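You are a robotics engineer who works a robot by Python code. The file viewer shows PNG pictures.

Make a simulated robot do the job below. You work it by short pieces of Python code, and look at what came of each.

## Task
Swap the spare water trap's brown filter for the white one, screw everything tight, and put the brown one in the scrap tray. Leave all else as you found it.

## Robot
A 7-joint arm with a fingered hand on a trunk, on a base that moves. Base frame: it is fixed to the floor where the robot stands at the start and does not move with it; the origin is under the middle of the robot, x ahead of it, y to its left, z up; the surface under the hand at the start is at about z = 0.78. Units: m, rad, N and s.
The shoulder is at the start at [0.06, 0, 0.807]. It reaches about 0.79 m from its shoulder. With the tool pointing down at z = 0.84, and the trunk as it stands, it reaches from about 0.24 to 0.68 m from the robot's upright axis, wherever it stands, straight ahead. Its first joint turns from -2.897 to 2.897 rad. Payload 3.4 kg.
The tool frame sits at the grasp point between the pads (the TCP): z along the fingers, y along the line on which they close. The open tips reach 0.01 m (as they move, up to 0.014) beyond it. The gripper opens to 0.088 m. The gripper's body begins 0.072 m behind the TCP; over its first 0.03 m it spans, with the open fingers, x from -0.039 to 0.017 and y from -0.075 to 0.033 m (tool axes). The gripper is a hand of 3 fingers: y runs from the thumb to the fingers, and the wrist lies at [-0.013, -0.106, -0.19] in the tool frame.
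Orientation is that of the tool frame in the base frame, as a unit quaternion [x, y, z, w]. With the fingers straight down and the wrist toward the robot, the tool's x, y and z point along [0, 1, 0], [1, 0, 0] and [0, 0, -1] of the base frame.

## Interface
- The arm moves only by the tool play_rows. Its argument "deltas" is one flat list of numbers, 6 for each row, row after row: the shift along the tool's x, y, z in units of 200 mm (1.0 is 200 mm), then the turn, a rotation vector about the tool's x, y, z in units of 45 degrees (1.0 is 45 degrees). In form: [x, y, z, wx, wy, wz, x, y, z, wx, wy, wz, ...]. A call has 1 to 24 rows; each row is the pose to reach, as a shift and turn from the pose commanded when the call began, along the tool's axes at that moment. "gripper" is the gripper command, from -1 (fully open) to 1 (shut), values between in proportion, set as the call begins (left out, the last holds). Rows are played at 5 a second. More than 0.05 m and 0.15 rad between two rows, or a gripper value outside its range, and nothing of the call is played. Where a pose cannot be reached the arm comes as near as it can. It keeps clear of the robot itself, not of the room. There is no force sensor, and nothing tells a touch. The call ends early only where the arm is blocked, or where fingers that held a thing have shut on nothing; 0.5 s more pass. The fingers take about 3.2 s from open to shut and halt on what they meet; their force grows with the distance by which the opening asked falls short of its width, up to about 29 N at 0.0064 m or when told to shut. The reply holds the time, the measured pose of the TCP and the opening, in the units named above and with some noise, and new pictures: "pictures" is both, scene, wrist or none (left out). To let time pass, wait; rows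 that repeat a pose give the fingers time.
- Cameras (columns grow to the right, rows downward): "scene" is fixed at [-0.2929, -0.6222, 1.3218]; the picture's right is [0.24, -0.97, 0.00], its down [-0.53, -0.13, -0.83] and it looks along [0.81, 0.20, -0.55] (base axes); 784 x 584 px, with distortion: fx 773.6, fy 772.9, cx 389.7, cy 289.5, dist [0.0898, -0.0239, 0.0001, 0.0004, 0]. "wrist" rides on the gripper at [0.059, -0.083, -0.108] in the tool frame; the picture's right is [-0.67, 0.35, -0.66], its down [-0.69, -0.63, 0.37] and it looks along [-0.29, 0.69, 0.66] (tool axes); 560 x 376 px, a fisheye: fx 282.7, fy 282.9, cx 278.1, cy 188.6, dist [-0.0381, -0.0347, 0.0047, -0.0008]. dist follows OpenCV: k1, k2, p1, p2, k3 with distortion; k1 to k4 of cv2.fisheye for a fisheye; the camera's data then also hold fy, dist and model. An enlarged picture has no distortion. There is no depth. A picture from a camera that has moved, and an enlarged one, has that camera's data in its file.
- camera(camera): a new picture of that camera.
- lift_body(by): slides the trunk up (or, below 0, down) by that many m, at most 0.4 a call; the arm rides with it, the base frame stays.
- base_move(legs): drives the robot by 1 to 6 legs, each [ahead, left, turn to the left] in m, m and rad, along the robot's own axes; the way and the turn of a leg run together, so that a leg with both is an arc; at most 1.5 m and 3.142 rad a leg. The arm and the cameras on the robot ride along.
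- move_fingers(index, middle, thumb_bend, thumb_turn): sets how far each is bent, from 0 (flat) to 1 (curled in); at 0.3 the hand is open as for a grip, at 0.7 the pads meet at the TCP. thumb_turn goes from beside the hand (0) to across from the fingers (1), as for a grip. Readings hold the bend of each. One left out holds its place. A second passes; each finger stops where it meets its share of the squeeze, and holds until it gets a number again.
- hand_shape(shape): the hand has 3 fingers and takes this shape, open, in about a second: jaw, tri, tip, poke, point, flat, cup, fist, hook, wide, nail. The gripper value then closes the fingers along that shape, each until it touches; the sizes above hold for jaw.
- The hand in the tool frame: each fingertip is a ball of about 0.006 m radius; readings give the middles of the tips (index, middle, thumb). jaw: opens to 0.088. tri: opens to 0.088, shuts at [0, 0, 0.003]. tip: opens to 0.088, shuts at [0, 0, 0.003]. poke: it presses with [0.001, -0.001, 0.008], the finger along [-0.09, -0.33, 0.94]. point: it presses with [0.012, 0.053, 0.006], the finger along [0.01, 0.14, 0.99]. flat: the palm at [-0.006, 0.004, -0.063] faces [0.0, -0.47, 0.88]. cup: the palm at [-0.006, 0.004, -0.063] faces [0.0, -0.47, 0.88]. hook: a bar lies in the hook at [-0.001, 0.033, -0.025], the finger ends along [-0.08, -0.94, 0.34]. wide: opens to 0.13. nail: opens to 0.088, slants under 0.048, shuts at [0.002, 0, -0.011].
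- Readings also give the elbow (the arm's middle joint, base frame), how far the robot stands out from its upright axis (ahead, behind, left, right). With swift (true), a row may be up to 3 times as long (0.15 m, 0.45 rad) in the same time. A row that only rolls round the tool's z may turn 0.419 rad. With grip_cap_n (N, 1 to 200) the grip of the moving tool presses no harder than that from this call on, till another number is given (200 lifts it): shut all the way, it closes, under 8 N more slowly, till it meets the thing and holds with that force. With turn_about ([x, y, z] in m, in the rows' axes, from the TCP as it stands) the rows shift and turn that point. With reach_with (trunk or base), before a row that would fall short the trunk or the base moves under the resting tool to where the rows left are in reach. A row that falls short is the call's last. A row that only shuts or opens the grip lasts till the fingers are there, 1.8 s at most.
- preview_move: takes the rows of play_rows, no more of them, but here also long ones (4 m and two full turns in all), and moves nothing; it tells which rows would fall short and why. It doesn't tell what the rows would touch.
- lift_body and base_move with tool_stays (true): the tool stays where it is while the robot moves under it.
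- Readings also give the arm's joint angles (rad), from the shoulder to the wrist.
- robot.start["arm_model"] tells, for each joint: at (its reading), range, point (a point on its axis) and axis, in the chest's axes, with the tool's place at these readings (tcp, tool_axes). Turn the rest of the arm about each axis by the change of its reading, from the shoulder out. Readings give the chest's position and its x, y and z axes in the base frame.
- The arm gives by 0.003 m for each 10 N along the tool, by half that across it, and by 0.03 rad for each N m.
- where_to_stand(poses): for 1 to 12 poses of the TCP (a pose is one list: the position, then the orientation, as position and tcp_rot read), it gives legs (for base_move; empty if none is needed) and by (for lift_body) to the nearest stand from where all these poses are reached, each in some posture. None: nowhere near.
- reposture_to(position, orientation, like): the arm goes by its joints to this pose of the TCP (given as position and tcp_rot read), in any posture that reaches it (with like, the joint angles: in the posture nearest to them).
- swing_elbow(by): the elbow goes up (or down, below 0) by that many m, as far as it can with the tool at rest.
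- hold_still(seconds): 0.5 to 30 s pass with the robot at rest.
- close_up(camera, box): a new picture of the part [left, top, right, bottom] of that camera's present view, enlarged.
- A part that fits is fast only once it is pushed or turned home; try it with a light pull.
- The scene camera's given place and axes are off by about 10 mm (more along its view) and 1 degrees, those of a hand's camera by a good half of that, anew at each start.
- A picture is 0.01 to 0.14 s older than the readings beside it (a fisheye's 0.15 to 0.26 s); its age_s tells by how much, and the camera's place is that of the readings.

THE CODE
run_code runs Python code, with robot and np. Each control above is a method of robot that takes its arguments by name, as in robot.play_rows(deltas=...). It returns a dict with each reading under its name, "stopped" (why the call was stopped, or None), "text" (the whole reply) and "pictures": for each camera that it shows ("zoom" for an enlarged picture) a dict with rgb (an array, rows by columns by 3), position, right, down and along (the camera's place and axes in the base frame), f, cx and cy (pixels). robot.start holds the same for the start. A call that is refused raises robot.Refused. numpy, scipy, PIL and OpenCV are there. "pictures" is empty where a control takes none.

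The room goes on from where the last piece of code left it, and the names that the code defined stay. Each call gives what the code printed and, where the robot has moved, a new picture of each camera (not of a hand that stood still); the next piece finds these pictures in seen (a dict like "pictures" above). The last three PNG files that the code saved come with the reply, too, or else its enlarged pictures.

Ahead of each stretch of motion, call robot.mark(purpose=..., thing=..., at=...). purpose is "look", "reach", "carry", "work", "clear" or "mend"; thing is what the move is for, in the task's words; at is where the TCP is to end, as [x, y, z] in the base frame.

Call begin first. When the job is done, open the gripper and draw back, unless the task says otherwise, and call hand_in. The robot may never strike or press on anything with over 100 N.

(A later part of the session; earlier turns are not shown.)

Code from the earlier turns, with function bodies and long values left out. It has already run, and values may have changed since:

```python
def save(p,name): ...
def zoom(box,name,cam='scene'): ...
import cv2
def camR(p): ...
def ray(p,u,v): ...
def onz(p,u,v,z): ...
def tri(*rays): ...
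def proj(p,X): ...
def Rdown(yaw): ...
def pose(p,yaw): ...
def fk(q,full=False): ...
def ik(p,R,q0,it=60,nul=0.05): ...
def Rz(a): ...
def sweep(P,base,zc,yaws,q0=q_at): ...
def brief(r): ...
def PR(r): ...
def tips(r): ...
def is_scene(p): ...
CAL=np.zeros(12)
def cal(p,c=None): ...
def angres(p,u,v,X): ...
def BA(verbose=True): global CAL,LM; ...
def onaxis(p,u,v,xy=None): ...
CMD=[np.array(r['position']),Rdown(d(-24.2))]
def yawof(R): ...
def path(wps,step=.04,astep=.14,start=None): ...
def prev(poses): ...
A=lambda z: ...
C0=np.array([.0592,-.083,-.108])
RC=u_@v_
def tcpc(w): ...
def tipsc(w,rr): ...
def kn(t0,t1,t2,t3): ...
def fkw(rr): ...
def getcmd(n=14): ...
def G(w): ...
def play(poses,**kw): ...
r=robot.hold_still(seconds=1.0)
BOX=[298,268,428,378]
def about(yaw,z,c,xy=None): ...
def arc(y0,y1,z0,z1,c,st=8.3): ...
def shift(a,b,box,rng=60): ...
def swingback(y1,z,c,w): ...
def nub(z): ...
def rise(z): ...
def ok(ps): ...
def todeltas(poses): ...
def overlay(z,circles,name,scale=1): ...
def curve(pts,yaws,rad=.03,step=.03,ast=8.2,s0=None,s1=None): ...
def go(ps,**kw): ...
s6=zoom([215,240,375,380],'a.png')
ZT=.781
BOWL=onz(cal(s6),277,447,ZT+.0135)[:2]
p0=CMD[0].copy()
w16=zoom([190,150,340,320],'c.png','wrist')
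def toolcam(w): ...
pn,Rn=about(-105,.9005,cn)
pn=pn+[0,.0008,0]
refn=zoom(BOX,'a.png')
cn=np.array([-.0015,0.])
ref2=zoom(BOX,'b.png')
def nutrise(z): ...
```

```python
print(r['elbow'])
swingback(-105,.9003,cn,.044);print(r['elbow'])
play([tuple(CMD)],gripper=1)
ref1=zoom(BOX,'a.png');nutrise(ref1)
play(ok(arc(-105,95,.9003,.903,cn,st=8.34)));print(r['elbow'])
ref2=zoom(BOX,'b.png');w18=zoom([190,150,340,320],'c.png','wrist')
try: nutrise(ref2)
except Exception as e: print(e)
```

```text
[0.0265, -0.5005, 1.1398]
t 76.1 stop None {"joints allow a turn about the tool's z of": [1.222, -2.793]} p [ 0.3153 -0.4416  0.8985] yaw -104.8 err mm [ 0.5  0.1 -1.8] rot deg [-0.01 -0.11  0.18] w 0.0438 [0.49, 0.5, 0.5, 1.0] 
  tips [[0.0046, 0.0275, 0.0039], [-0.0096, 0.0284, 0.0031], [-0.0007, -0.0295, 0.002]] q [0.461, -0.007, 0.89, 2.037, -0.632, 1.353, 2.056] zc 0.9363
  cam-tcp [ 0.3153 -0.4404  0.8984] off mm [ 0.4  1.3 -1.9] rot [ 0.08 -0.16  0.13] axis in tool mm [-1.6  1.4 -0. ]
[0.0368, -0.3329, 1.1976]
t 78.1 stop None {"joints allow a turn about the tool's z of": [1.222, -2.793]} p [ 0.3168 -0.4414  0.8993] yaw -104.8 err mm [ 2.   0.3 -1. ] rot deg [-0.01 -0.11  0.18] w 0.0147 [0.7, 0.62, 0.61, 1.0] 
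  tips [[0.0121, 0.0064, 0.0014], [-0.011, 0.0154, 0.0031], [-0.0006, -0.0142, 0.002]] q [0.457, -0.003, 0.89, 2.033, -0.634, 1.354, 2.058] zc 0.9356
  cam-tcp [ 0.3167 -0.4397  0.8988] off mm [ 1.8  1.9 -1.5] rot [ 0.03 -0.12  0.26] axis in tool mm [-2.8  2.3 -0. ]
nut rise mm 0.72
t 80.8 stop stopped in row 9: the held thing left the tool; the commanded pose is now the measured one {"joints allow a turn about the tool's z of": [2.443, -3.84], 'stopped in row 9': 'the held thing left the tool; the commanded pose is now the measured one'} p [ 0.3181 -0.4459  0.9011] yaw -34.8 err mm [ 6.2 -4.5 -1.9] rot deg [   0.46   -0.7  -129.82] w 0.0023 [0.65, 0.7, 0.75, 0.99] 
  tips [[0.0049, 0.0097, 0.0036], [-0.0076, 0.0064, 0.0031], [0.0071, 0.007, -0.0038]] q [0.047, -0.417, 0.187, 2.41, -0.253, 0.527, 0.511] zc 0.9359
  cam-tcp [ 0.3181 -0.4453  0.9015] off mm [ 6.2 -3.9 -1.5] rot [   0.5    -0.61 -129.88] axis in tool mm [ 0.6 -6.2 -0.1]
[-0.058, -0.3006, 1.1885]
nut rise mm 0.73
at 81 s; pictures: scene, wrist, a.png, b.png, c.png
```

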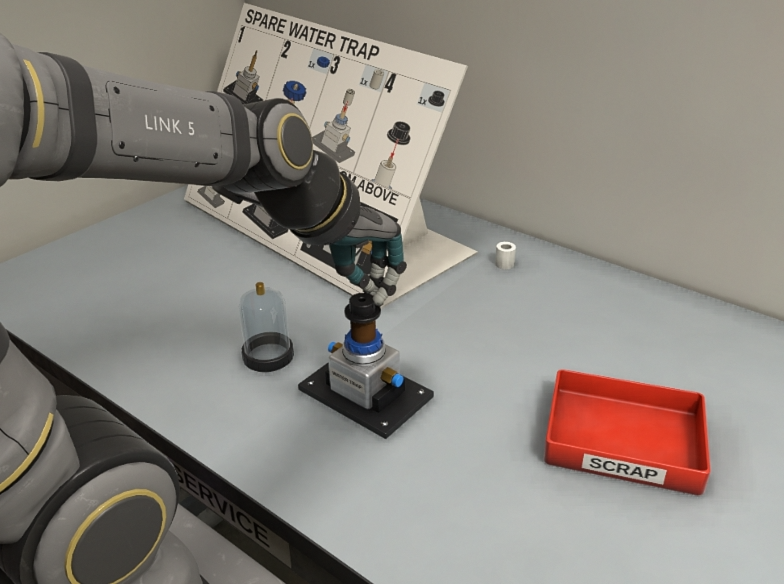

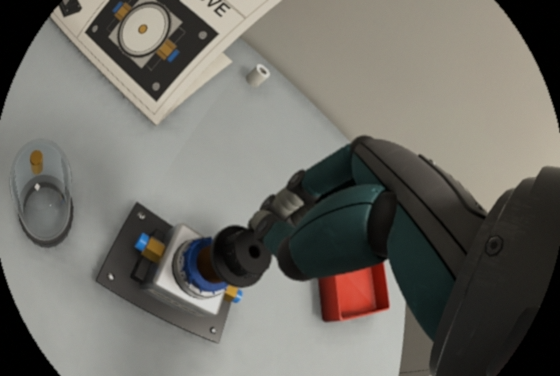

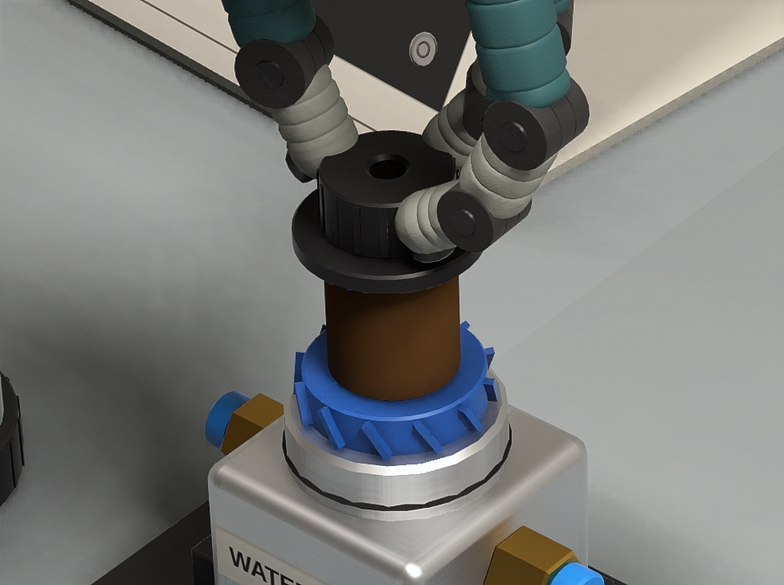

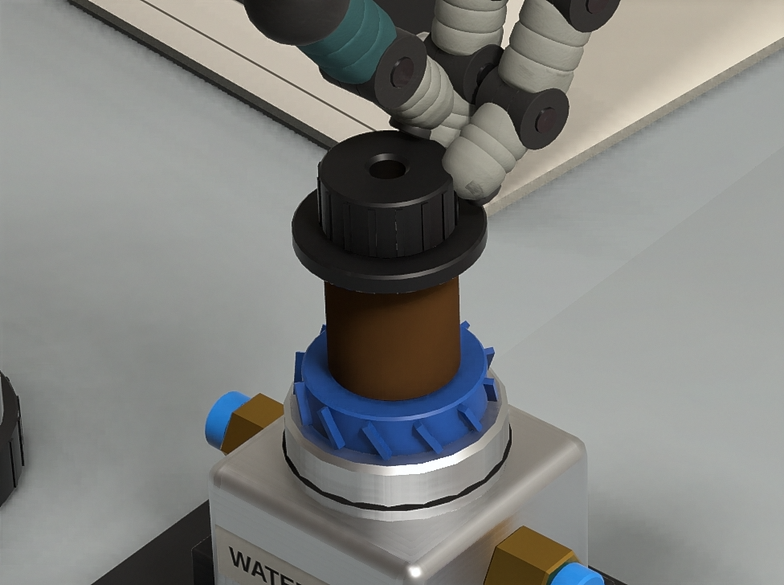

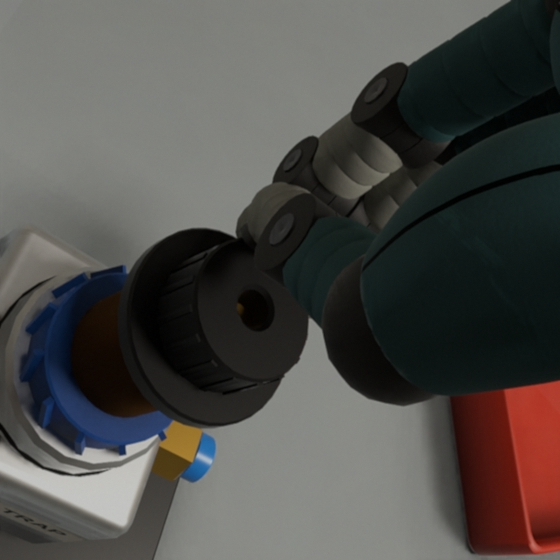

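```python
w19=zoom([225,45,295,105],'c.png','wrist')
CMD[:]=list(getcmd())
robot.mark(purpose='mend',thing="grip the black nut anew",at=list(map(float,A(.8995))))
cn=np.array([-.001,0.])
pn,Rn=about(-105,.9,cn)
p0=CMD[0].copy()
ps=[(p0+[0,0,.016],CMD[1])]+path([(pn+[0,0,.016],-105)],start=(p0+[0,0,.016],CMD[1]))
go(ps,gripper=G(.046))
```

```text
cmd [ 0.3163 -0.4438  0.9022] -34.96521105274082 [ 0.0068 -0.0039 -1.    ] rms 0.00037464304002227984 42
t 83.2 stop None {"joints allow a turn about the tool's z of": [1.222, -4.189]} p [ 0.3154 -0.4416  0.9154] yaw -104.9 err mm [ 1.  -0.  -0.6] rot deg [-0.17 -0.44  0.07] w 0.0443 [0.49, 0.49, 0.5, 1.0] 
  tips [[0.0057, 0.0276, 0.0045], [-0.0093, 0.0289, 0.0028], [-0.0001, -0.03, 0.0035]] q [0.489, -0.049, 0.904, 2.009, -0.6, 1.375, 2.005] zc 0.9362
  cam-tcp [ 0.3151 -0.4404  0.9161] off mm [0.8 1.1 0.1] rot [-0.18 -0.47  0.17] axis in tool mm [-1.4  1.3 -0. ]
at 83 s; pictures: scene, wrist, c.png
```

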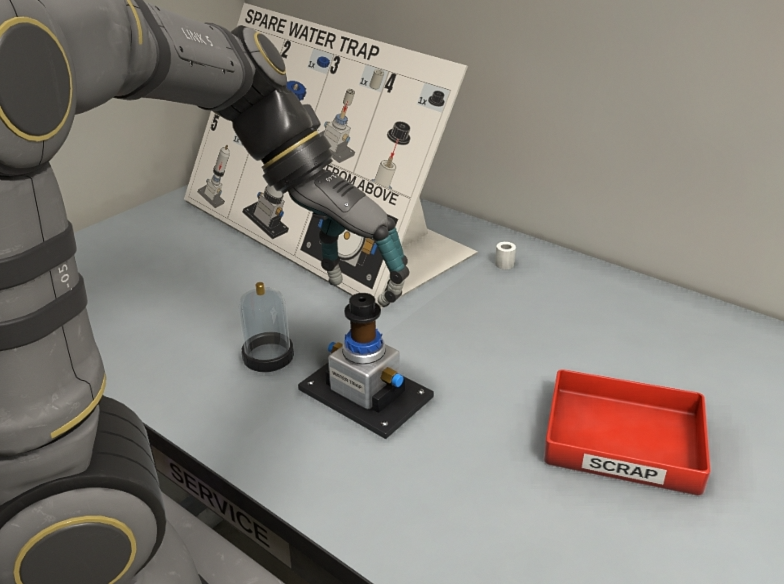

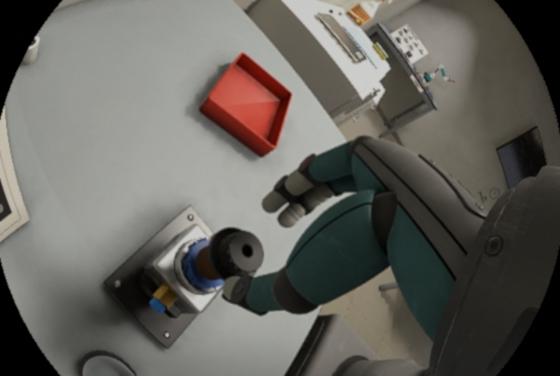

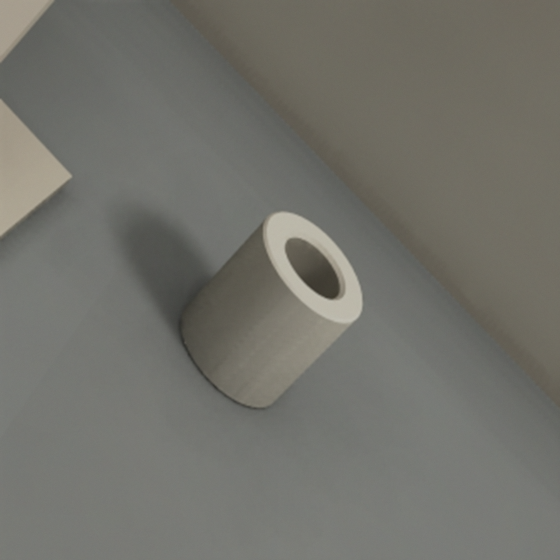

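```python
pn=about(-105,.8992,cn)[0]-[.001,.0005,0]
go(path([(pn,-105)],step=.006))
play([tuple(CMD)],gripper=1,grip_cap_n=12)
def circ(t):
    P=np.array(t)[:,:2]; s=np.linalg.solve(np.c_[2*P,np.ones(3)],(P**2).sum(1)); return s[:2],np.sqrt(s[2]+s[0]**2+s[1]**2)
print(circ(r['fingertips']))
ref1=zoom(BOX,'a.png');nutrise(ref1);w18=zoom([190,150,340,320],'c.png','wrist')
```

```text
t 84.2 stop None {"joints allow a turn about the tool's z of": [1.222, -5.061]} p [ 0.3138 -0.4402  0.8995] yaw -104.8 err mm [0.4 1.9 0.3] rot deg [-0.17 -0.44  0.18] w 0.0443 [0.49, 0.49, 0.5, 1.0] 
  tips [[0.0057, 0.0276, 0.0045], [-0.0093, 0.0289, 0.0028], [-0.0001, -0.03, 0.0035]] q [0.482, -0.021, 0.909, 2.047, -0.627, 1.34, 2.054] zc 0.9362
  cam-tcp [ 0.3143 -0.4396  0.8988] off mm [ 0.9  2.4 -0.4] rot [-0.11 -0.46  0.33] axis in tool mm [-0.4  1.9 -0. ]
t 86.0 stop None {"joints allow a turn about the tool's z of": [1.222, -5.061]} p [ 0.3141 -0.4413  0.8986] yaw -104.8 err mm [ 0.7  0.8 -0.6] rot deg [-0.17 -0.44  0.18] w 0.0175 [0.62, 0.62, 0.62, 1.0] 
  tips [[0.0055, 0.0147, 0.0048], [-0.0089, 0.0148, 0.0033], [0.0002, -0.0161, 0.0021]] q [0.482, -0.019, 0.908, 2.047, -0.628, 1.34, 2.054] zc 0.9362
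  cam-tcp [ 0.3142 -0.4412  0.899 ] off mm [ 0.8  0.9 -0.2] rot [-0.15 -0.5   0.34] axis in tool mm [-0.7  0.3 -0. ]
(array([-0.0018,  0.0001]), np.float64(0.016323659398540726))
nut rise mm 0.73
at 86 s; pictures: scene, wrist, a.png, c.png
```

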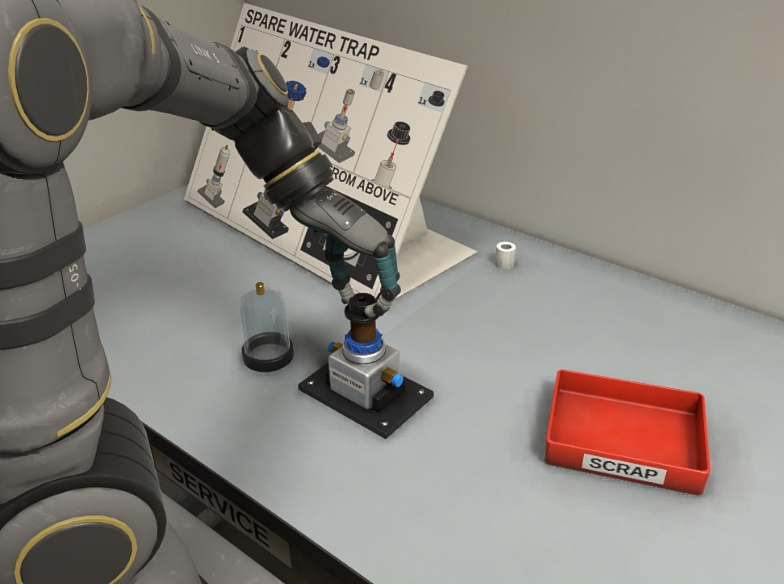

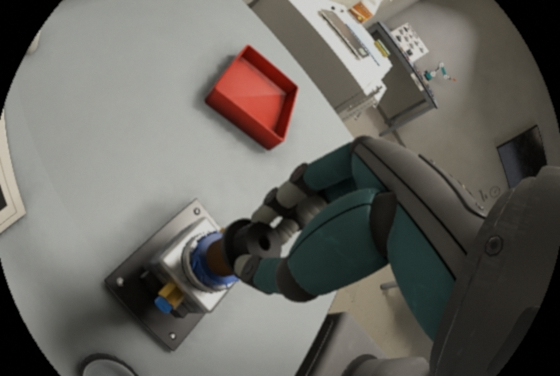

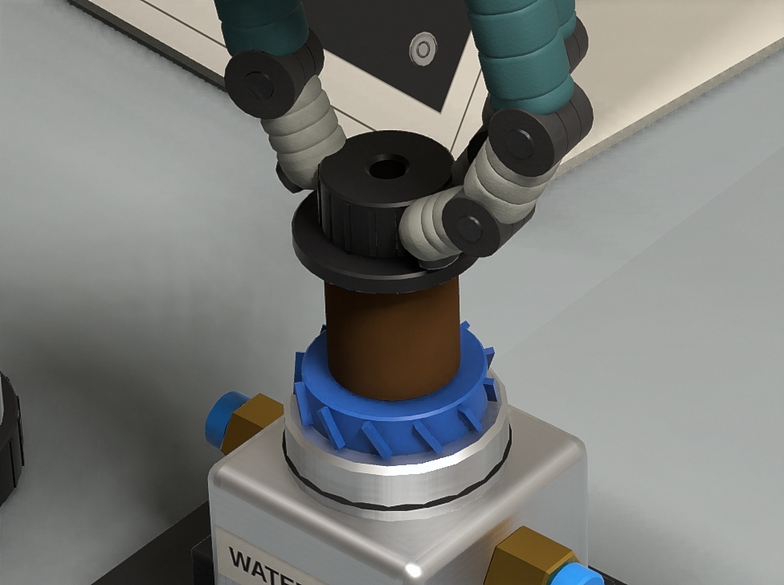

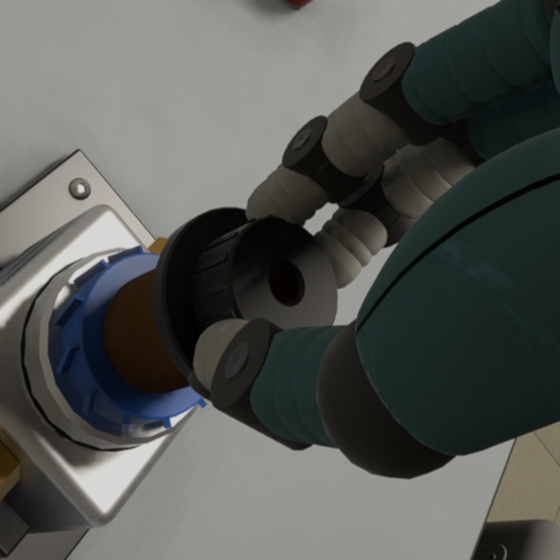

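```python
robot.mark(purpose='work',thing="unscrew the black nut",at=list(map(float,A(.901))))
def nutstroke(z0,y0=-105,y1=95,lift=.002):
    ps=arc(y0,y1,z0,z0+.0008,cn,st=8.34); e0=CMD[0]-about(y0,z0,cn)[0]
    ps=[(p+e0*max(0,1-(i+1)/12)+[0,0,lift*max(0,(i+1-(len(ps)-4))/4)],R) for i,(p,R) in enumerate(ps)]
    return go(ps)
nutstroke(.8992);print(r['elbow'],circ(r['fingertips']))
ref2=zoom(BOX,'b.png');w20=zoom([190,150,340,320],'c.png','wrist')
try: nutrise(ref2)
except Exception as e: print(e)
```

```text
t 91.4 stop None {"joints allow a turn about the tool's z of": [4.538, -1.571]} p [ 0.3115 -0.4416  0.9001] yaw 95.0 err mm [-0.9 -0.2 -1.9] rot deg [ 0.   -0.11  0.04] w 0.015 [0.62, 0.63, 0.62, 1.0] 
  tips [[0.004, 0.0138, 0.0036], [-0.0089, 0.0136, 0.0036], [-0.0001, -0.0154, 0.0037]] q [-1.979, -0.55, -1.841, 1.758, 0.075, 1.468, -1.937] zc 0.9361
  cam-tcp [ 0.3129 -0.4407  0.9004] off mm [ 0.5  0.6 -1.6] rot [-0.04 -0.08  0.1 ] axis in tool mm [-0.4 -0.6  0. ]
[0.0328, -0.4826, 1.1533] (array([-0.0022, -0.0002]), np.float64(0.015336755551324322))
nut rise mm 1.15
at 91 s; pictures: scene, wrist, b.png, c.png
```

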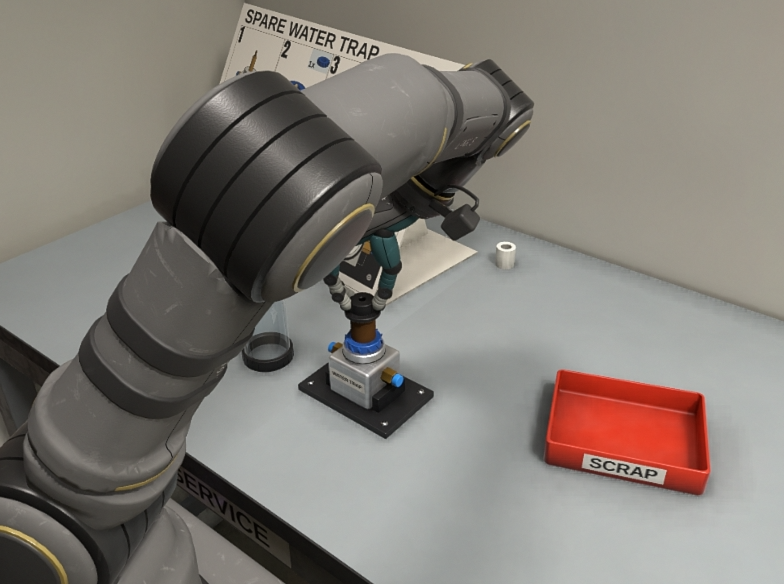

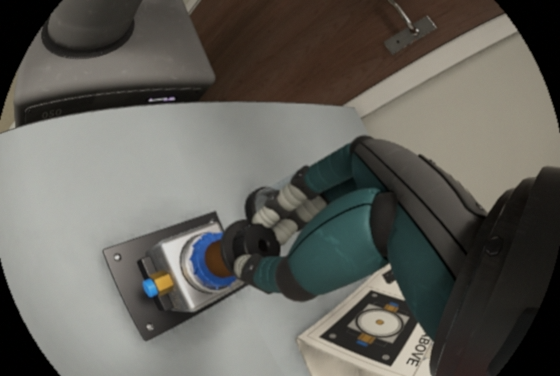

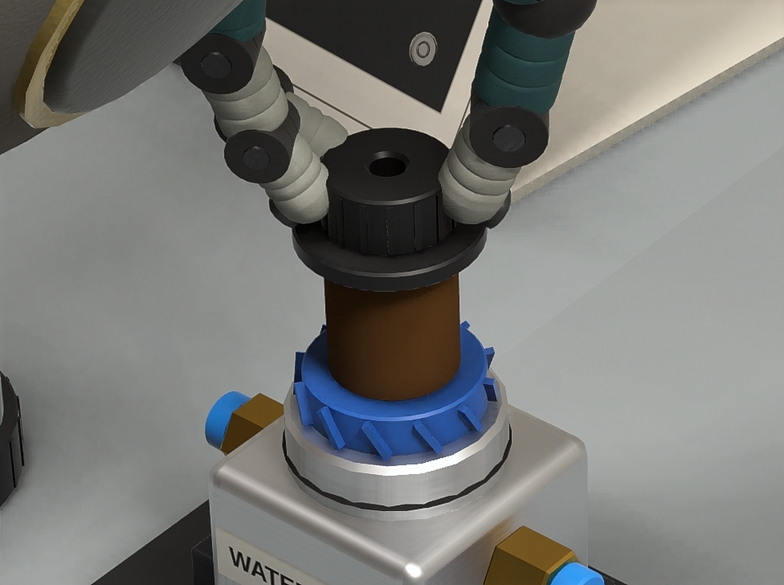

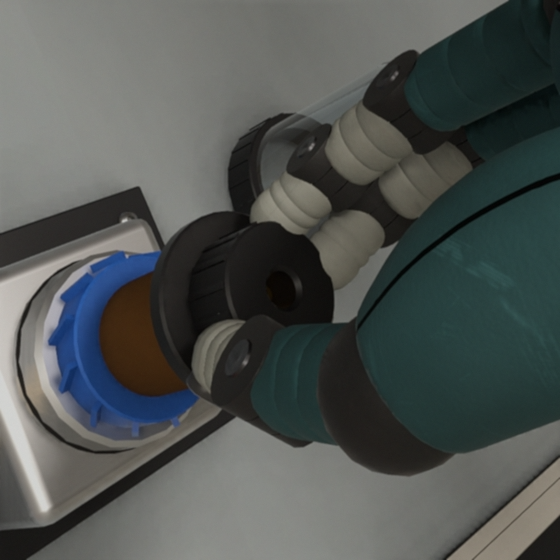

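```python
def goodgrip(rr):
    t=np.array(rr['fingertips']); g=abs(t[0,1]-t[1,1])<.004 and t[0,0]-t[1,0]<.02 and t[0,1]-t[2,1]>.022; print('grip',g,circ(t)); return g
def nutcycle(up):
    z0=.899+up*1e-3
    swingback(-105,z0,cn+[.0005,0],.042)
    play([tuple(CMD)],gripper=1); assert goodgrip(r)
    nutstroke(z0); goodgrip(r)
    z=zoom(BOX,'b.png'); return nutrise(z)
up=nutcycle(1.15)
w20=zoom([190,150,340,320],'c.png','wrist')
```

```text
t 95.3 stop None {"joints allow a turn about the tool's z of": [1.222, -2.793]} p [ 0.3127 -0.4418  0.9008] yaw -105.1 err mm [-1.2 -0.4  0.7] rot deg [-0.26 -0.2  -0.06] w 0.0413 [0.51, 0.51, 0.52, 1.0] 
  tips [[0.0052, 0.0271, 0.003], [-0.009, 0.0265, 0.0038], [0.0003, -0.0281, 0.0031]] q [0.536, -0.024, 0.958, 2.046, -0.623, 1.344, 2.047] zc 0.9354
  cam-tcp [ 0.3133 -0.4417  0.9016] off mm [-0.6 -0.3  1.4] rot [-0.25 -0.36  0.16] axis in tool mm [-0.  -0.5 -0. ]
t 97.0 stop None {"joints allow a turn about the tool's z of": [1.222, -2.793]} p [ 0.3127 -0.4417  0.9   ] yaw -104.9 err mm [-1.2 -0.3 -0.1] rot deg [-0.26 -0.2   0.07] w 0.0168 [0.62, 0.63, 0.61, 1.0] 
  tips [[0.0048, 0.0141, 0.0039], [-0.0097, 0.0134, 0.0029], [0.0002, -0.016, 0.0025]] q [0.532, -0.021, 0.958, 2.046, -0.625, 1.346, 2.051] zc 0.9354
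  cam-tcp [ 0.3141 -0.4418  0.9004] off mm [ 0.2 -0.4  0.2] rot [-0.23 -0.22  0.18] axis in tool mm [-0.8 -0.3 -0. ]
grip True (array([-0.0018, -0.0003]), np.float64(0.01582616513878054))
t 102.4 stop None {"joints allow a turn about the tool's z of": [4.538, -1.571]} p [ 0.3128 -0.4424  0.9002] yaw 94.8 err mm [ 0.4 -1.  -2.8] rot deg [ 0.   -0.11 -0.19] w 0.0149 [0.62, 0.63, 0.62, 1.0] 
  tips [[0.0048, 0.0141, 0.0039], [-0.0097, 0.0134, 0.0029], [0.0012, -0.0158, 0.0031]] q [-1.988, -0.532, -1.859, 1.754, 0.093, 1.471, -1.95] zc 0.9364
  cam-tcp [ 0.313  -0.4414  0.9   ] off mm [ 0.6 -0.  -2.9] rot [-0.12 -0.11 -0.03] axis in tool mm [-0.4  0.1  0. ]
grip True (array([-0.0018, -0.0003]), np.float64(0.015806753515021206))
nut rise mm 1.93
at 102 s; pictures: scene, wrist, b.png, c.png
```

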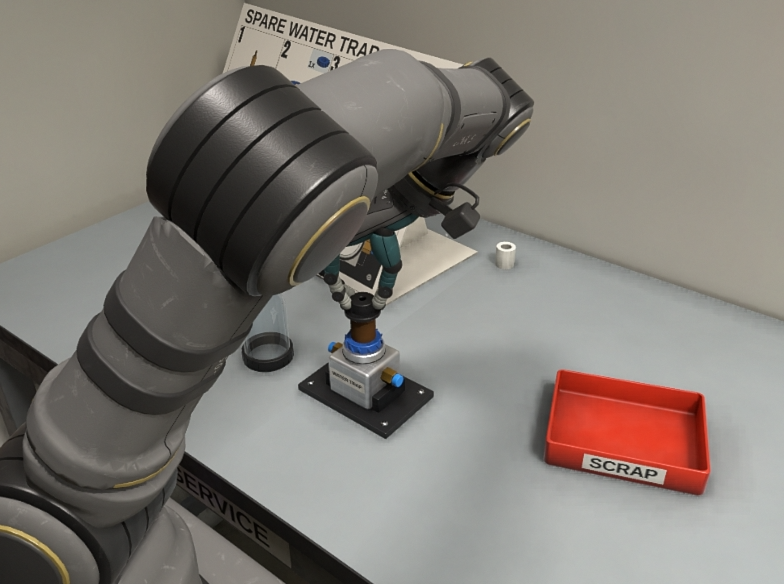

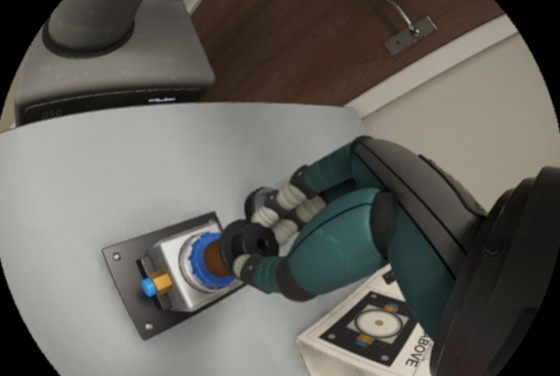

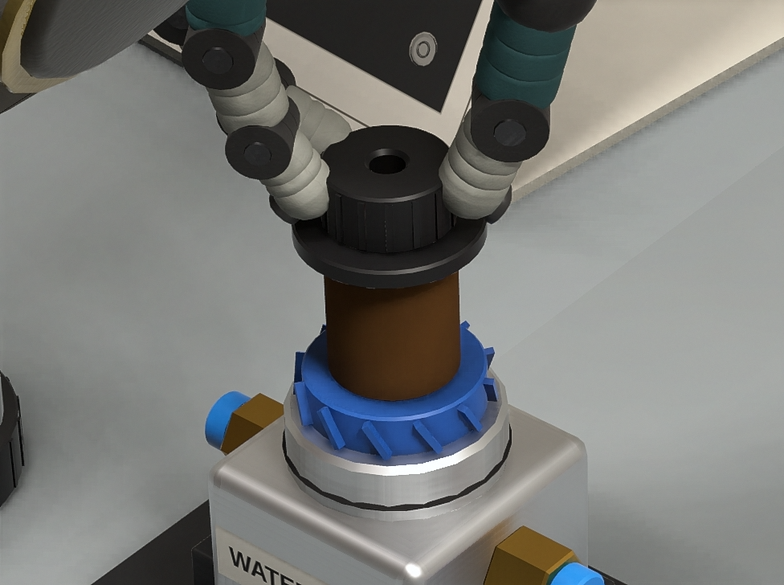

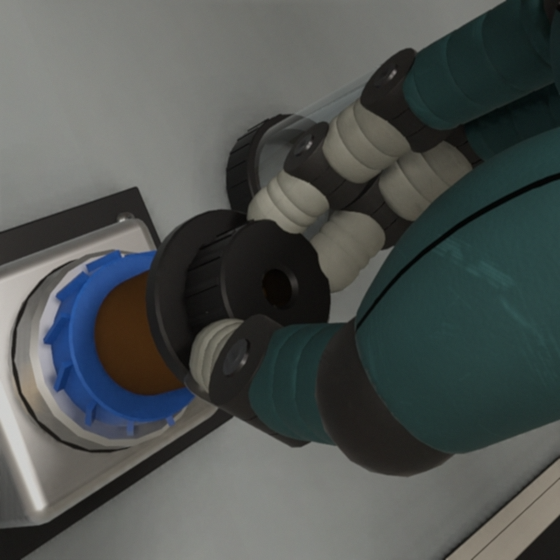

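```python
up=nutcycle(1.8)
w20=zoom([190,150,340,320],'c.png','wrist')
```

```text
t 106.3 stop None {"joints allow a turn about the tool's z of": [1.222, -4.189]} p [ 0.3129 -0.4421  0.9002] yaw -105.2 err mm [-1.  -0.7 -0.6] rot deg [-0.34  0.04 -0.17] w 0.0405 [0.51, 0.51, 0.51, 1.0] 
  tips [[0.0056, 0.0273, 0.003], [-0.0091, 0.0271, 0.0033], [0.0002, -0.0281, 0.0029]] q [0.506, -0.012, 0.934, 2.039, -0.632, 1.354, 2.056] zc 0.9368
  cam-tcp [ 0.3147 -0.4422  0.9012] off mm [ 0.9 -0.8  0.4] rot [-0.18 -0.05 -0.07] axis in tool mm [-1.5 -0.5 -0. ]
t 108.2 stop None {"joints allow a turn about the tool's z of": [1.222, -4.189]} p [ 0.313  -0.442   0.8998] yaw -105.1 err mm [-0.9 -0.6 -1. ] rot deg [-0.23  0.03 -0.06] w 0.0185 [0.62, 0.63, 0.6, 1.0] 
  tips [[0.0043, 0.0141, 0.0029], [-0.0101, 0.0138, 0.0027], [0.0, -0.0169, 0.002]] q [0.504, -0.012, 0.93, 2.039, -0.632, 1.353, 2.053] zc 0.9368
  cam-tcp [ 0.3148 -0.4421  0.9009] off mm [ 1.  -0.7  0.1] rot [-0.08 -0.01  0.09] axis in tool mm [-1.6 -0.4 -0. ]
grip True (array([-0.0026, -0.0007]), np.float64(0.016364909121559277))
t 113.4 stop None {"joints allow a turn about the tool's z of": [4.538, -1.571]} p [ 0.3118 -0.4418  0.9021] yaw 94.9 err mm [-0.6 -0.4 -1.5] rot deg [-0.11 -0.12 -0.07] w 0.0174 [0.63, 0.64, 0.61, 1.0] 
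  tips [[0.0059, 0.0129, 0.0026], [-0.01, 0.0118, 0.003], [0.0, -0.0169, 0.002]] q [-1.986, -0.529, -1.857, 1.754, 0.094, 1.473, -1.95] zc 0.9361
  cam-tcp [ 0.3133 -0.4425  0.9024] off mm [ 0.9 -1.2 -1.2] rot [-0.11 -0.26  0.02] axis in tool mm [-0.2  1.2 -0. ]
grip True (array([-0.0011, -0.0012]), np.float64(0.015743778760074864))
nut rise mm 2.31
at 113 s; pictures: scene, wrist, b.png, c.png
```

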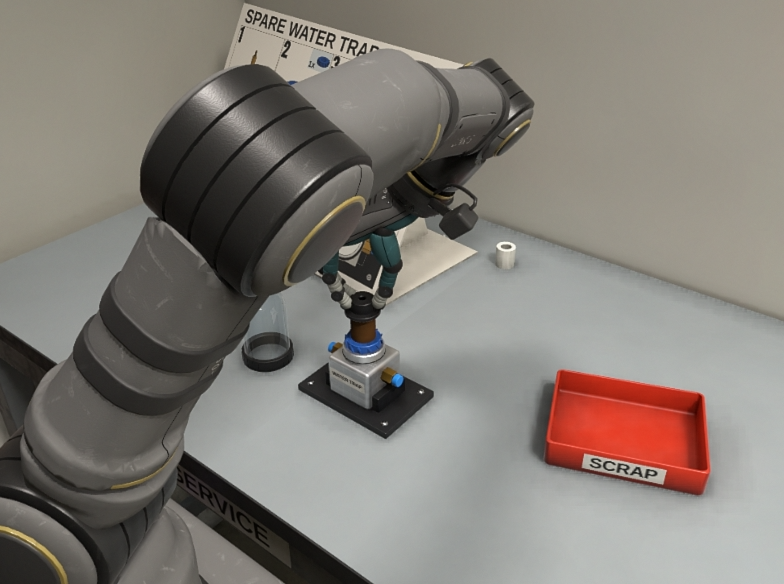

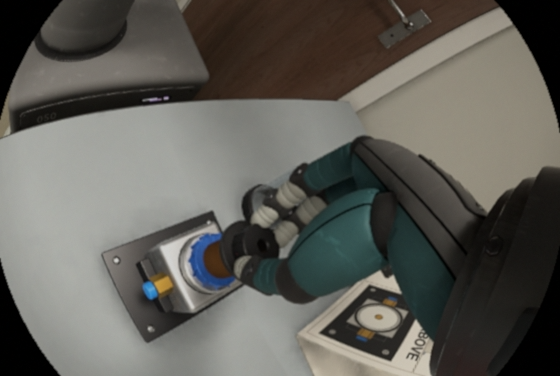

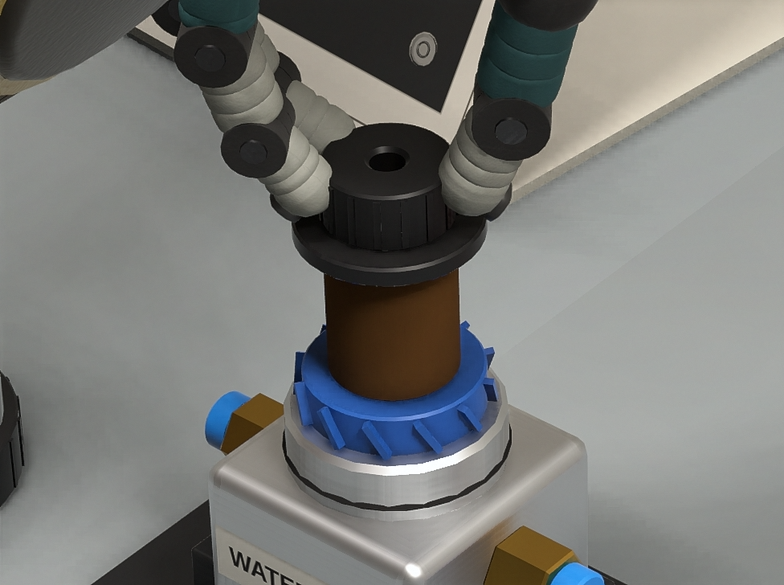

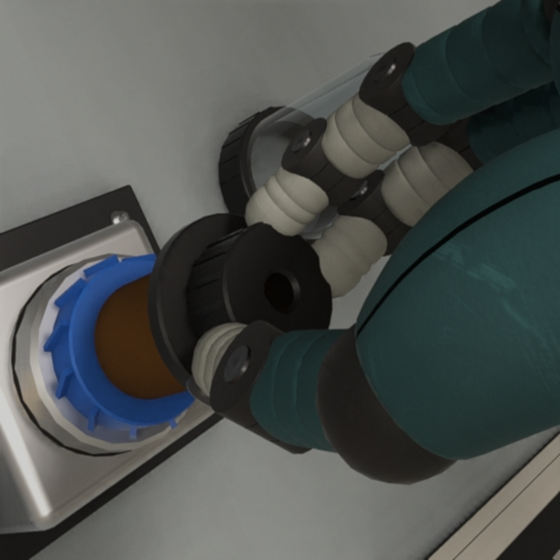

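```python
up=nutcycle(2.3)
w20=zoom([190,150,340,320],'c.png','wrist')
```

```text
t 117.6 stop None {"joints allow a turn about the tool's z of": [1.222, -5.061]} p [ 0.314  -0.4421  0.9018] yaw -104.9 err mm [ 0.1 -0.7  0.5] rot deg [-0.5  -0.28  0.07] w 0.0395 [0.51, 0.51, 0.52, 1.0] 
  tips [[0.0055, 0.0279, 0.0037], [-0.0101, 0.0269, 0.0037], [0.0, -0.0287, 0.0033]] q [0.506, -0.024, 0.934, 2.044, -0.627, 1.347, 2.053] zc 0.9364
  cam-tcp [ 0.3146 -0.4403  0.9018] off mm [0.7 1.1 0.5] rot [-0.43 -0.47  0.11] axis in tool mm [-0.9  1.3 -0. ]
t 119.4 stop None {"joints allow a turn about the tool's z of": [1.222, -5.061]} p [ 0.3141 -0.4414  0.9007] yaw -104.7 err mm [ 0.2  0.  -0.6] rot deg [-0.51 -0.39  0.3 ] w 0.0164 [0.62, 0.64, 0.61, 1.0] 
  tips [[0.0049, 0.0125, 0.0038], [-0.0101, 0.0131, 0.003], [-0.0008, -0.0148, 0.0022]] q [0.504, -0.023, 0.932, 2.046, -0.627, 1.344, 2.051] zc 0.9364
  cam-tcp [ 0.3149 -0.4404  0.9016] off mm [1.  1.  0.3] rot [-0.32 -0.39  0.28] axis in tool mm [-1.2  1.2 -0. ]
grip True (array([-0.0031, -0.0001]), np.float64(0.014909182707287128))
t 124.7 stop None {"joints allow a turn about the tool's z of": [4.712, -1.571]} p [ 0.3132 -0.4422  0.902 ] yaw 95.3 err mm [ 0.8 -0.8 -2.1] rot deg [ 0.01 -0.23  0.27] w 0.0167 [0.62, 0.63, 0.61, 1.0] 
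  tips [[0.0066, 0.0146, 0.0041], [-0.0092, 0.0143, 0.0031], [-0.0008, -0.0148, 0.0022]] q [-1.988, -0.539, -1.852, 1.751, 0.084, 1.477, -1.95] zc 0.9363
  cam-tcp [ 0.3136 -0.4414  0.9024] off mm [ 1.2  0.  -1.7] rot [-0.11 -0.17  0.54] axis in tool mm [ 0.2  0.1 -0. ]
grip True (array([-0.001 ,  0.0009]), np.float64(0.01569422391405396))
nut rise mm 2.89
at 125 s; pictures: scene, wrist, b.png, c.png
```

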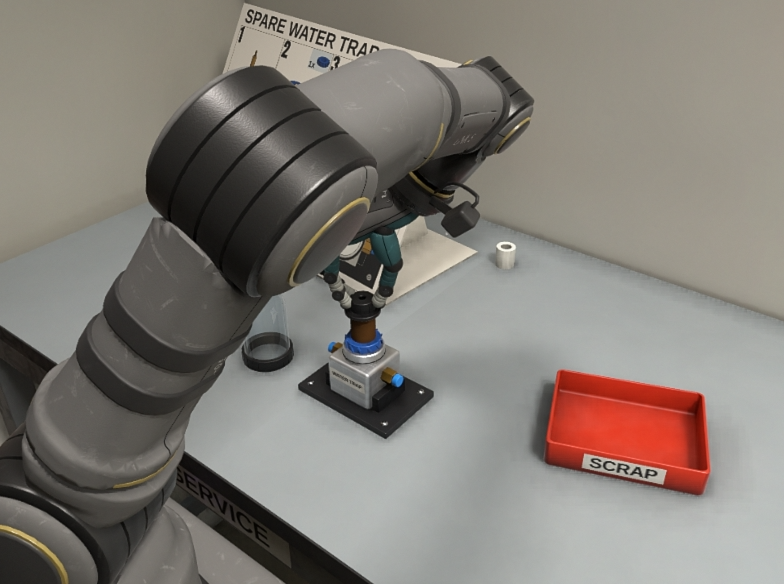

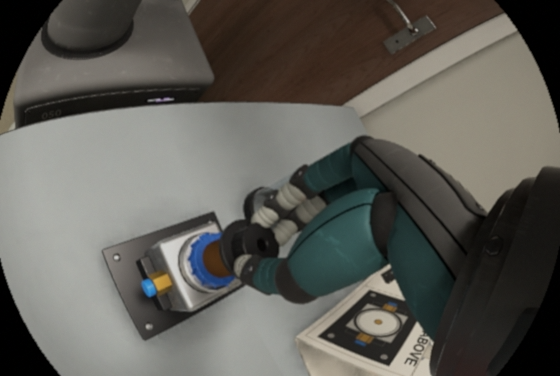

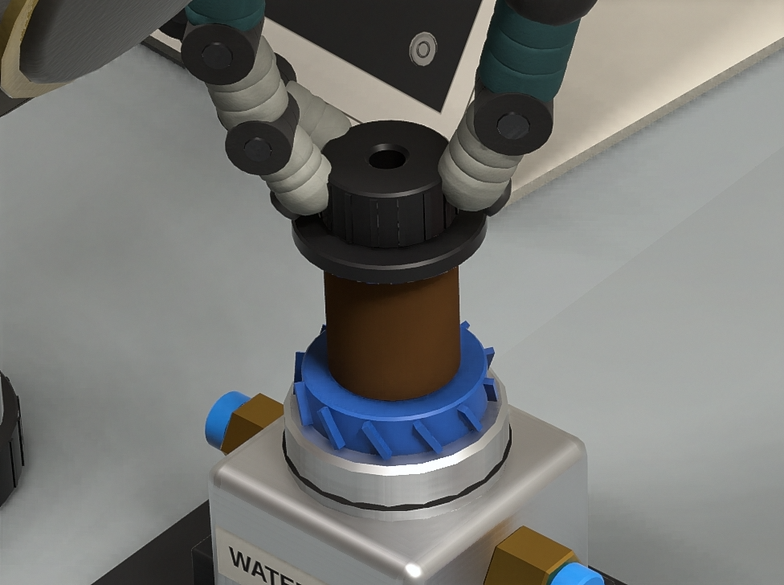

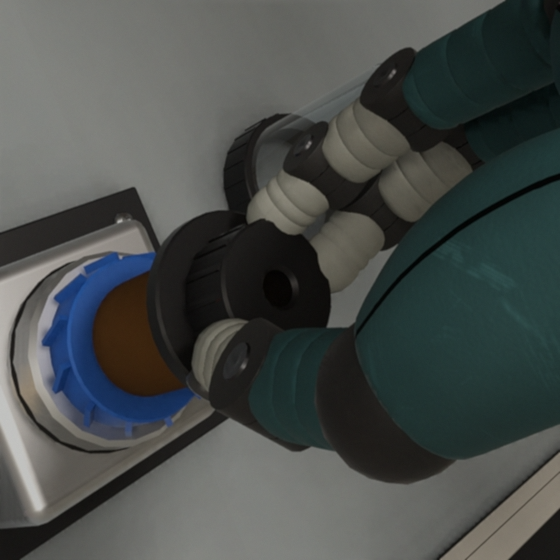

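```python
up=nutcycle(2.9)
w20=zoom([190,150,340,320],'c.png','wrist')
```

```text
t 128.7 stop None {"joints allow a turn about the tool's z of": [1.222, -2.793]} p [ 0.3124 -0.4414  0.9013] yaw -105.3 err mm [-1.5  0.  -0.6] rot deg [-0.24 -0.08 -0.29] w 0.0403 [0.51, 0.51, 0.52, 1.0] 
  tips [[0.005, 0.0271, 0.0037], [-0.0094, 0.0272, 0.0031], [-0.0003, -0.0282, 0.0017]] q [0.492, -0.017, 0.918, 2.037, -0.627, 1.356, 2.053] zc 0.9362
  cam-tcp [ 0.3156 -0.4409  0.9026] off mm [1.7 0.5 0.7] rot [-0.19 -0.23 -0.16] axis in tool mm [-2.  1. -0.]
t 130.5 stop None {"joints allow a turn about the tool's z of": [1.222, -2.793]} p [ 0.314  -0.4412  0.9009] yaw -105.2 err mm [ 0.1  0.2 -1. ] rot deg [-0.11  0.01 -0.17] w 0.0173 [0.62, 0.62, 0.63, 1.0] 
  tips [[0.0054, 0.0148, 0.0032], [-0.0104, 0.0154, 0.003], [0.0009, -0.0159, 0.0033]] q [0.49, -0.016, 0.916, 2.037, -0.627, 1.354, 2.051] zc 0.9362
  cam-tcp [ 0.316  -0.4406  0.902 ] off mm [2.1 0.8 0.1] rot [-0.06 -0.16 -0.05] axis in tool mm [-2.3  1.4 -0. ]
grip True (array([-0.0031,  0.0004]), np.float64(0.016735422177911144))
t 135.8 stop None {"joints allow a turn about the tool's z of": [4.538, -1.571]} p [ 0.3121 -0.4426  0.9023] yaw 94.8 err mm [-0.3 -1.2 -2.4] rot deg [ 0.11  0.   -0.19] w 0.0164 [0.62, 0.62, 0.63, 1.0] 
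  tips [[0.0051, 0.0138, 0.0036], [-0.0083, 0.0146, 0.0029], [0.0005, -0.0155, 0.0036]] q [-1.976, -0.557, -1.831, 1.749, 0.07, 1.477, -1.927] zc 0.936
  cam-tcp [ 0.3126 -0.4418  0.9032] off mm [ 0.2 -0.4 -1.5] rot [-0.1   0.01 -0.07] axis in tool mm [-0.8  0.4 -0. ]
grip True (array([-0.0024, -0.    ]), np.float64(0.015752678924010336))
nut rise mm 3.52
at 136 s; pictures: scene, wrist, b.png, c.png
```

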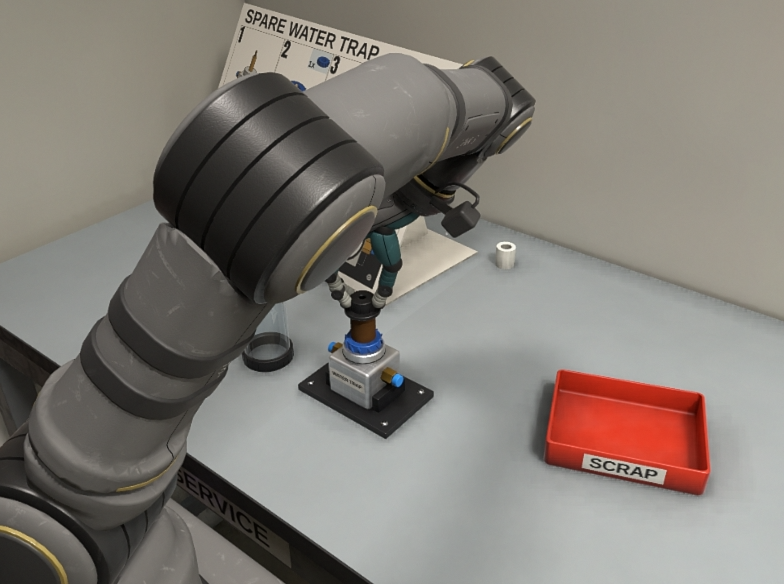

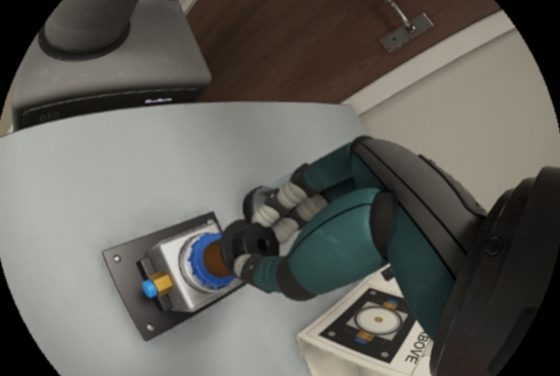

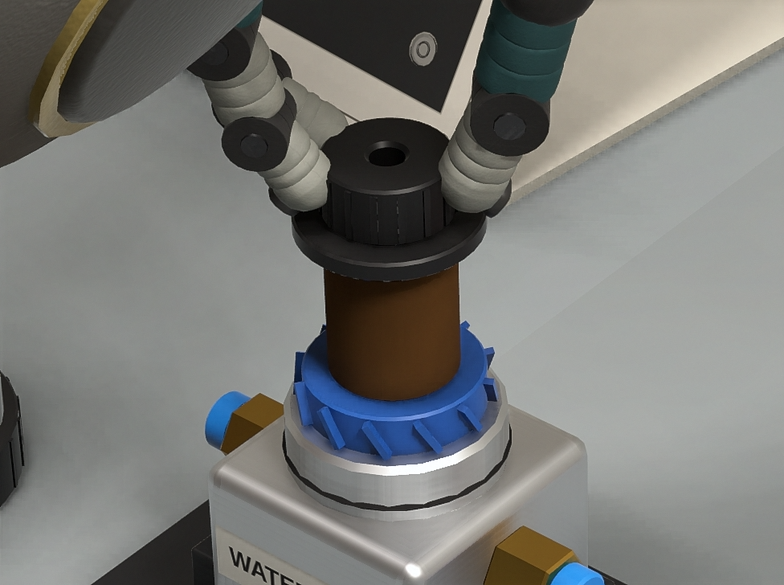

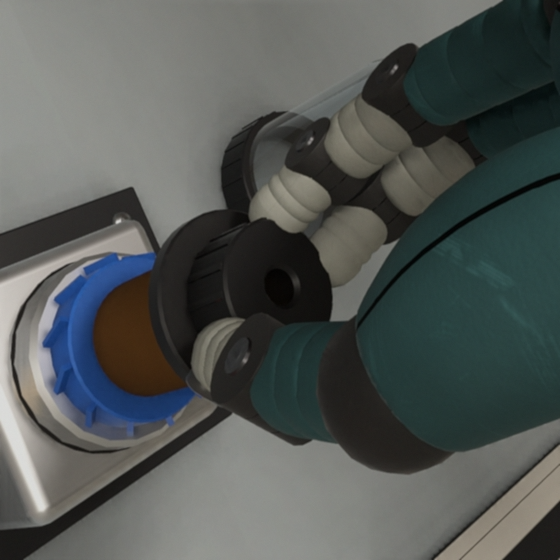

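```python
for i in range(3):
    u0=up; up=nutcycle(u0)
    if not .3<up-u0<.9: break
w20=zoom([190,150,340,320],'c.png','wrist')
```

```text
t 139.8 stop None {"joints allow a turn about the tool's z of": [1.222, -4.189]} p [ 0.316  -0.4407  0.9036] yaw -104.9 err mm [2.1 0.7 1.1] rot deg [-0.26 -0.2   0.05] w 0.0412 [0.5, 0.51, 0.53, 1.0] 
  tips [[0.0049, 0.0264, 0.004], [-0.0088, 0.0272, 0.0025], [0.0004, -0.0283, 0.002]] q [0.562, -0.023, 0.991, 2.037, -0.621, 1.354, 2.047] zc 0.9368
  cam-tcp [ 0.3139 -0.4403  0.903 ] off mm [0.  1.1 0.5] rot [-0.15 -0.18  0.13] axis in tool mm [-0.2  1.1  0. ]
t 141.6 stop None {"joints allow a turn about the tool's z of": [1.222, -4.189]} p [ 0.314  -0.4408  0.9019] yaw -104.8 err mm [ 0.1  0.6 -0.6] rot deg [-0.14 -0.21  0.18] w 0.0189 [0.61, 0.62, 0.61, 1.0] 
  tips [[0.0055, 0.0158, 0.004], [-0.0091, 0.0143, 0.0031], [0.0001, -0.0147, 0.0017]] q [0.562, -0.023, 0.988, 2.037, -0.621, 1.351, 2.044] zc 0.9368
  cam-tcp [ 0.3145 -0.4401  0.9027] off mm [0.6 1.3 0.1] rot [-0.09 -0.11  0.24] axis in tool mm [-0.8  1.4 -0. ]
grip True (array([-0.0004,  0.0011]), np.float64(0.015817795580032924))
t 147.0 stop None {"joints allow a turn about the tool's z of": [4.712, -0.698]} p [ 0.313  -0.4408  0.9029] yaw 94.9 err mm [ 0.6  0.6 -2.4] rot deg [ 0.12 -0.11 -0.07] w 0.0168 [0.62, 0.64, 0.61, 1.0] 
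  tips [[0.007, 0.0136, 0.0041], [-0.0088, 0.0136, 0.0024], [-0.0002, -0.0154, 0.0026]] q [-0.773, 0.41, -1.096, 1.747, 0.759, 1.758, -2.538] zc 0.9356
  cam-tcp [ 0.3135 -0.442   0.9036] off mm [ 1.1 -0.6 -1.7] rot [-0.05 -0.17 -0.02] axis in tool mm [ 0.   0.7 -0. ]
grip True (array([-0.0009,  0.0002]), np.float64(0.015583316088341266))
nut rise mm 3.85
t 151.0 stop None {"joints allow a turn about the tool's z of": [1.222, -4.189]} p [ 0.3143 -0.4403  0.9018] yaw -104.9 err mm [ 0.4  1.1 -1. ] rot deg [-0.24 -0.08  0.07] w 0.0413 [0.51, 0.52, 0.51, 1.0] 
  tips [[0.0046, 0.027, 0.0031], [-0.0103, 0.027, 0.0022], [0.0002, -0.0273, 0.0031]] q [0.557, -0.023, 0.983, 2.037, -0.623, 1.354, 2.044] zc 0.9359
  cam-tcp [ 0.3143 -0.4414  0.9019] off mm [ 0.4  0.  -1. ] rot [-0.13 -0.27  0.16] axis in tool mm [-0.9  0.1 -0. ]
t 153.0 stop None {"joints allow a turn about the tool's z of": [1.222, -4.189]} p [ 0.3142 -0.4414  0.9022] yaw -104.9 err mm [ 0.3  0.  -0.6] rot deg [-0.13 -0.1   0.07] w 0.0164 [0.61, 0.62, 0.63, 1.0] 
  tips [[0.0057, 0.0157, 0.0038], [-0.0088, 0.0152, 0.0024], [-0.0001, -0.0155, 0.0032]] q [0.555, -0.026, 0.979, 2.037, -0.618, 1.353, 2.042] zc 0.9359
  cam-tcp [ 0.315  -0.4395  0.9019] off mm [ 1.1  2.  -0.9] rot [-0.04 -0.23  0.18] axis in tool mm [-1.1  2.2 -0. ]
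grip True (array([-0.001 ,  0.0008]), np.float64(0.01634220390431928))
t 158.4 stop None {"joints allow a turn about the tool's z of": [4.712, -1.571]} p [ 0.3121 -0.4425  0.9047] yaw 95.2 err mm [-0.3 -1.1 -0.9] rot deg [ 0.01 -0.23  0.16] w 0.0168 [0.61, 0.61, 0.62, 1.0] 
  tips [[0.0061, 0.0143, 0.0031], [-0.0101, 0.0146, 0.0037], [0.0005, -0.0146, 0.0026]] q [-1.998, -0.517, -1.874, 1.745, 0.108, 1.482, -1.963] zc 0.9365
  cam-tcp [ 0.314  -0.442   0.9048] off mm [ 1.5 -0.7 -0.8] rot [-0.04 -0.24  0.22] axis in tool mm [ 0.5  0.8 -0. ]
grip True (array([-0.0023,  0.0009]), np.float64(0.015767269141845525))
nut rise mm 6.04
at 158 s; pictures: scene, wrist, b.png, c.png
```

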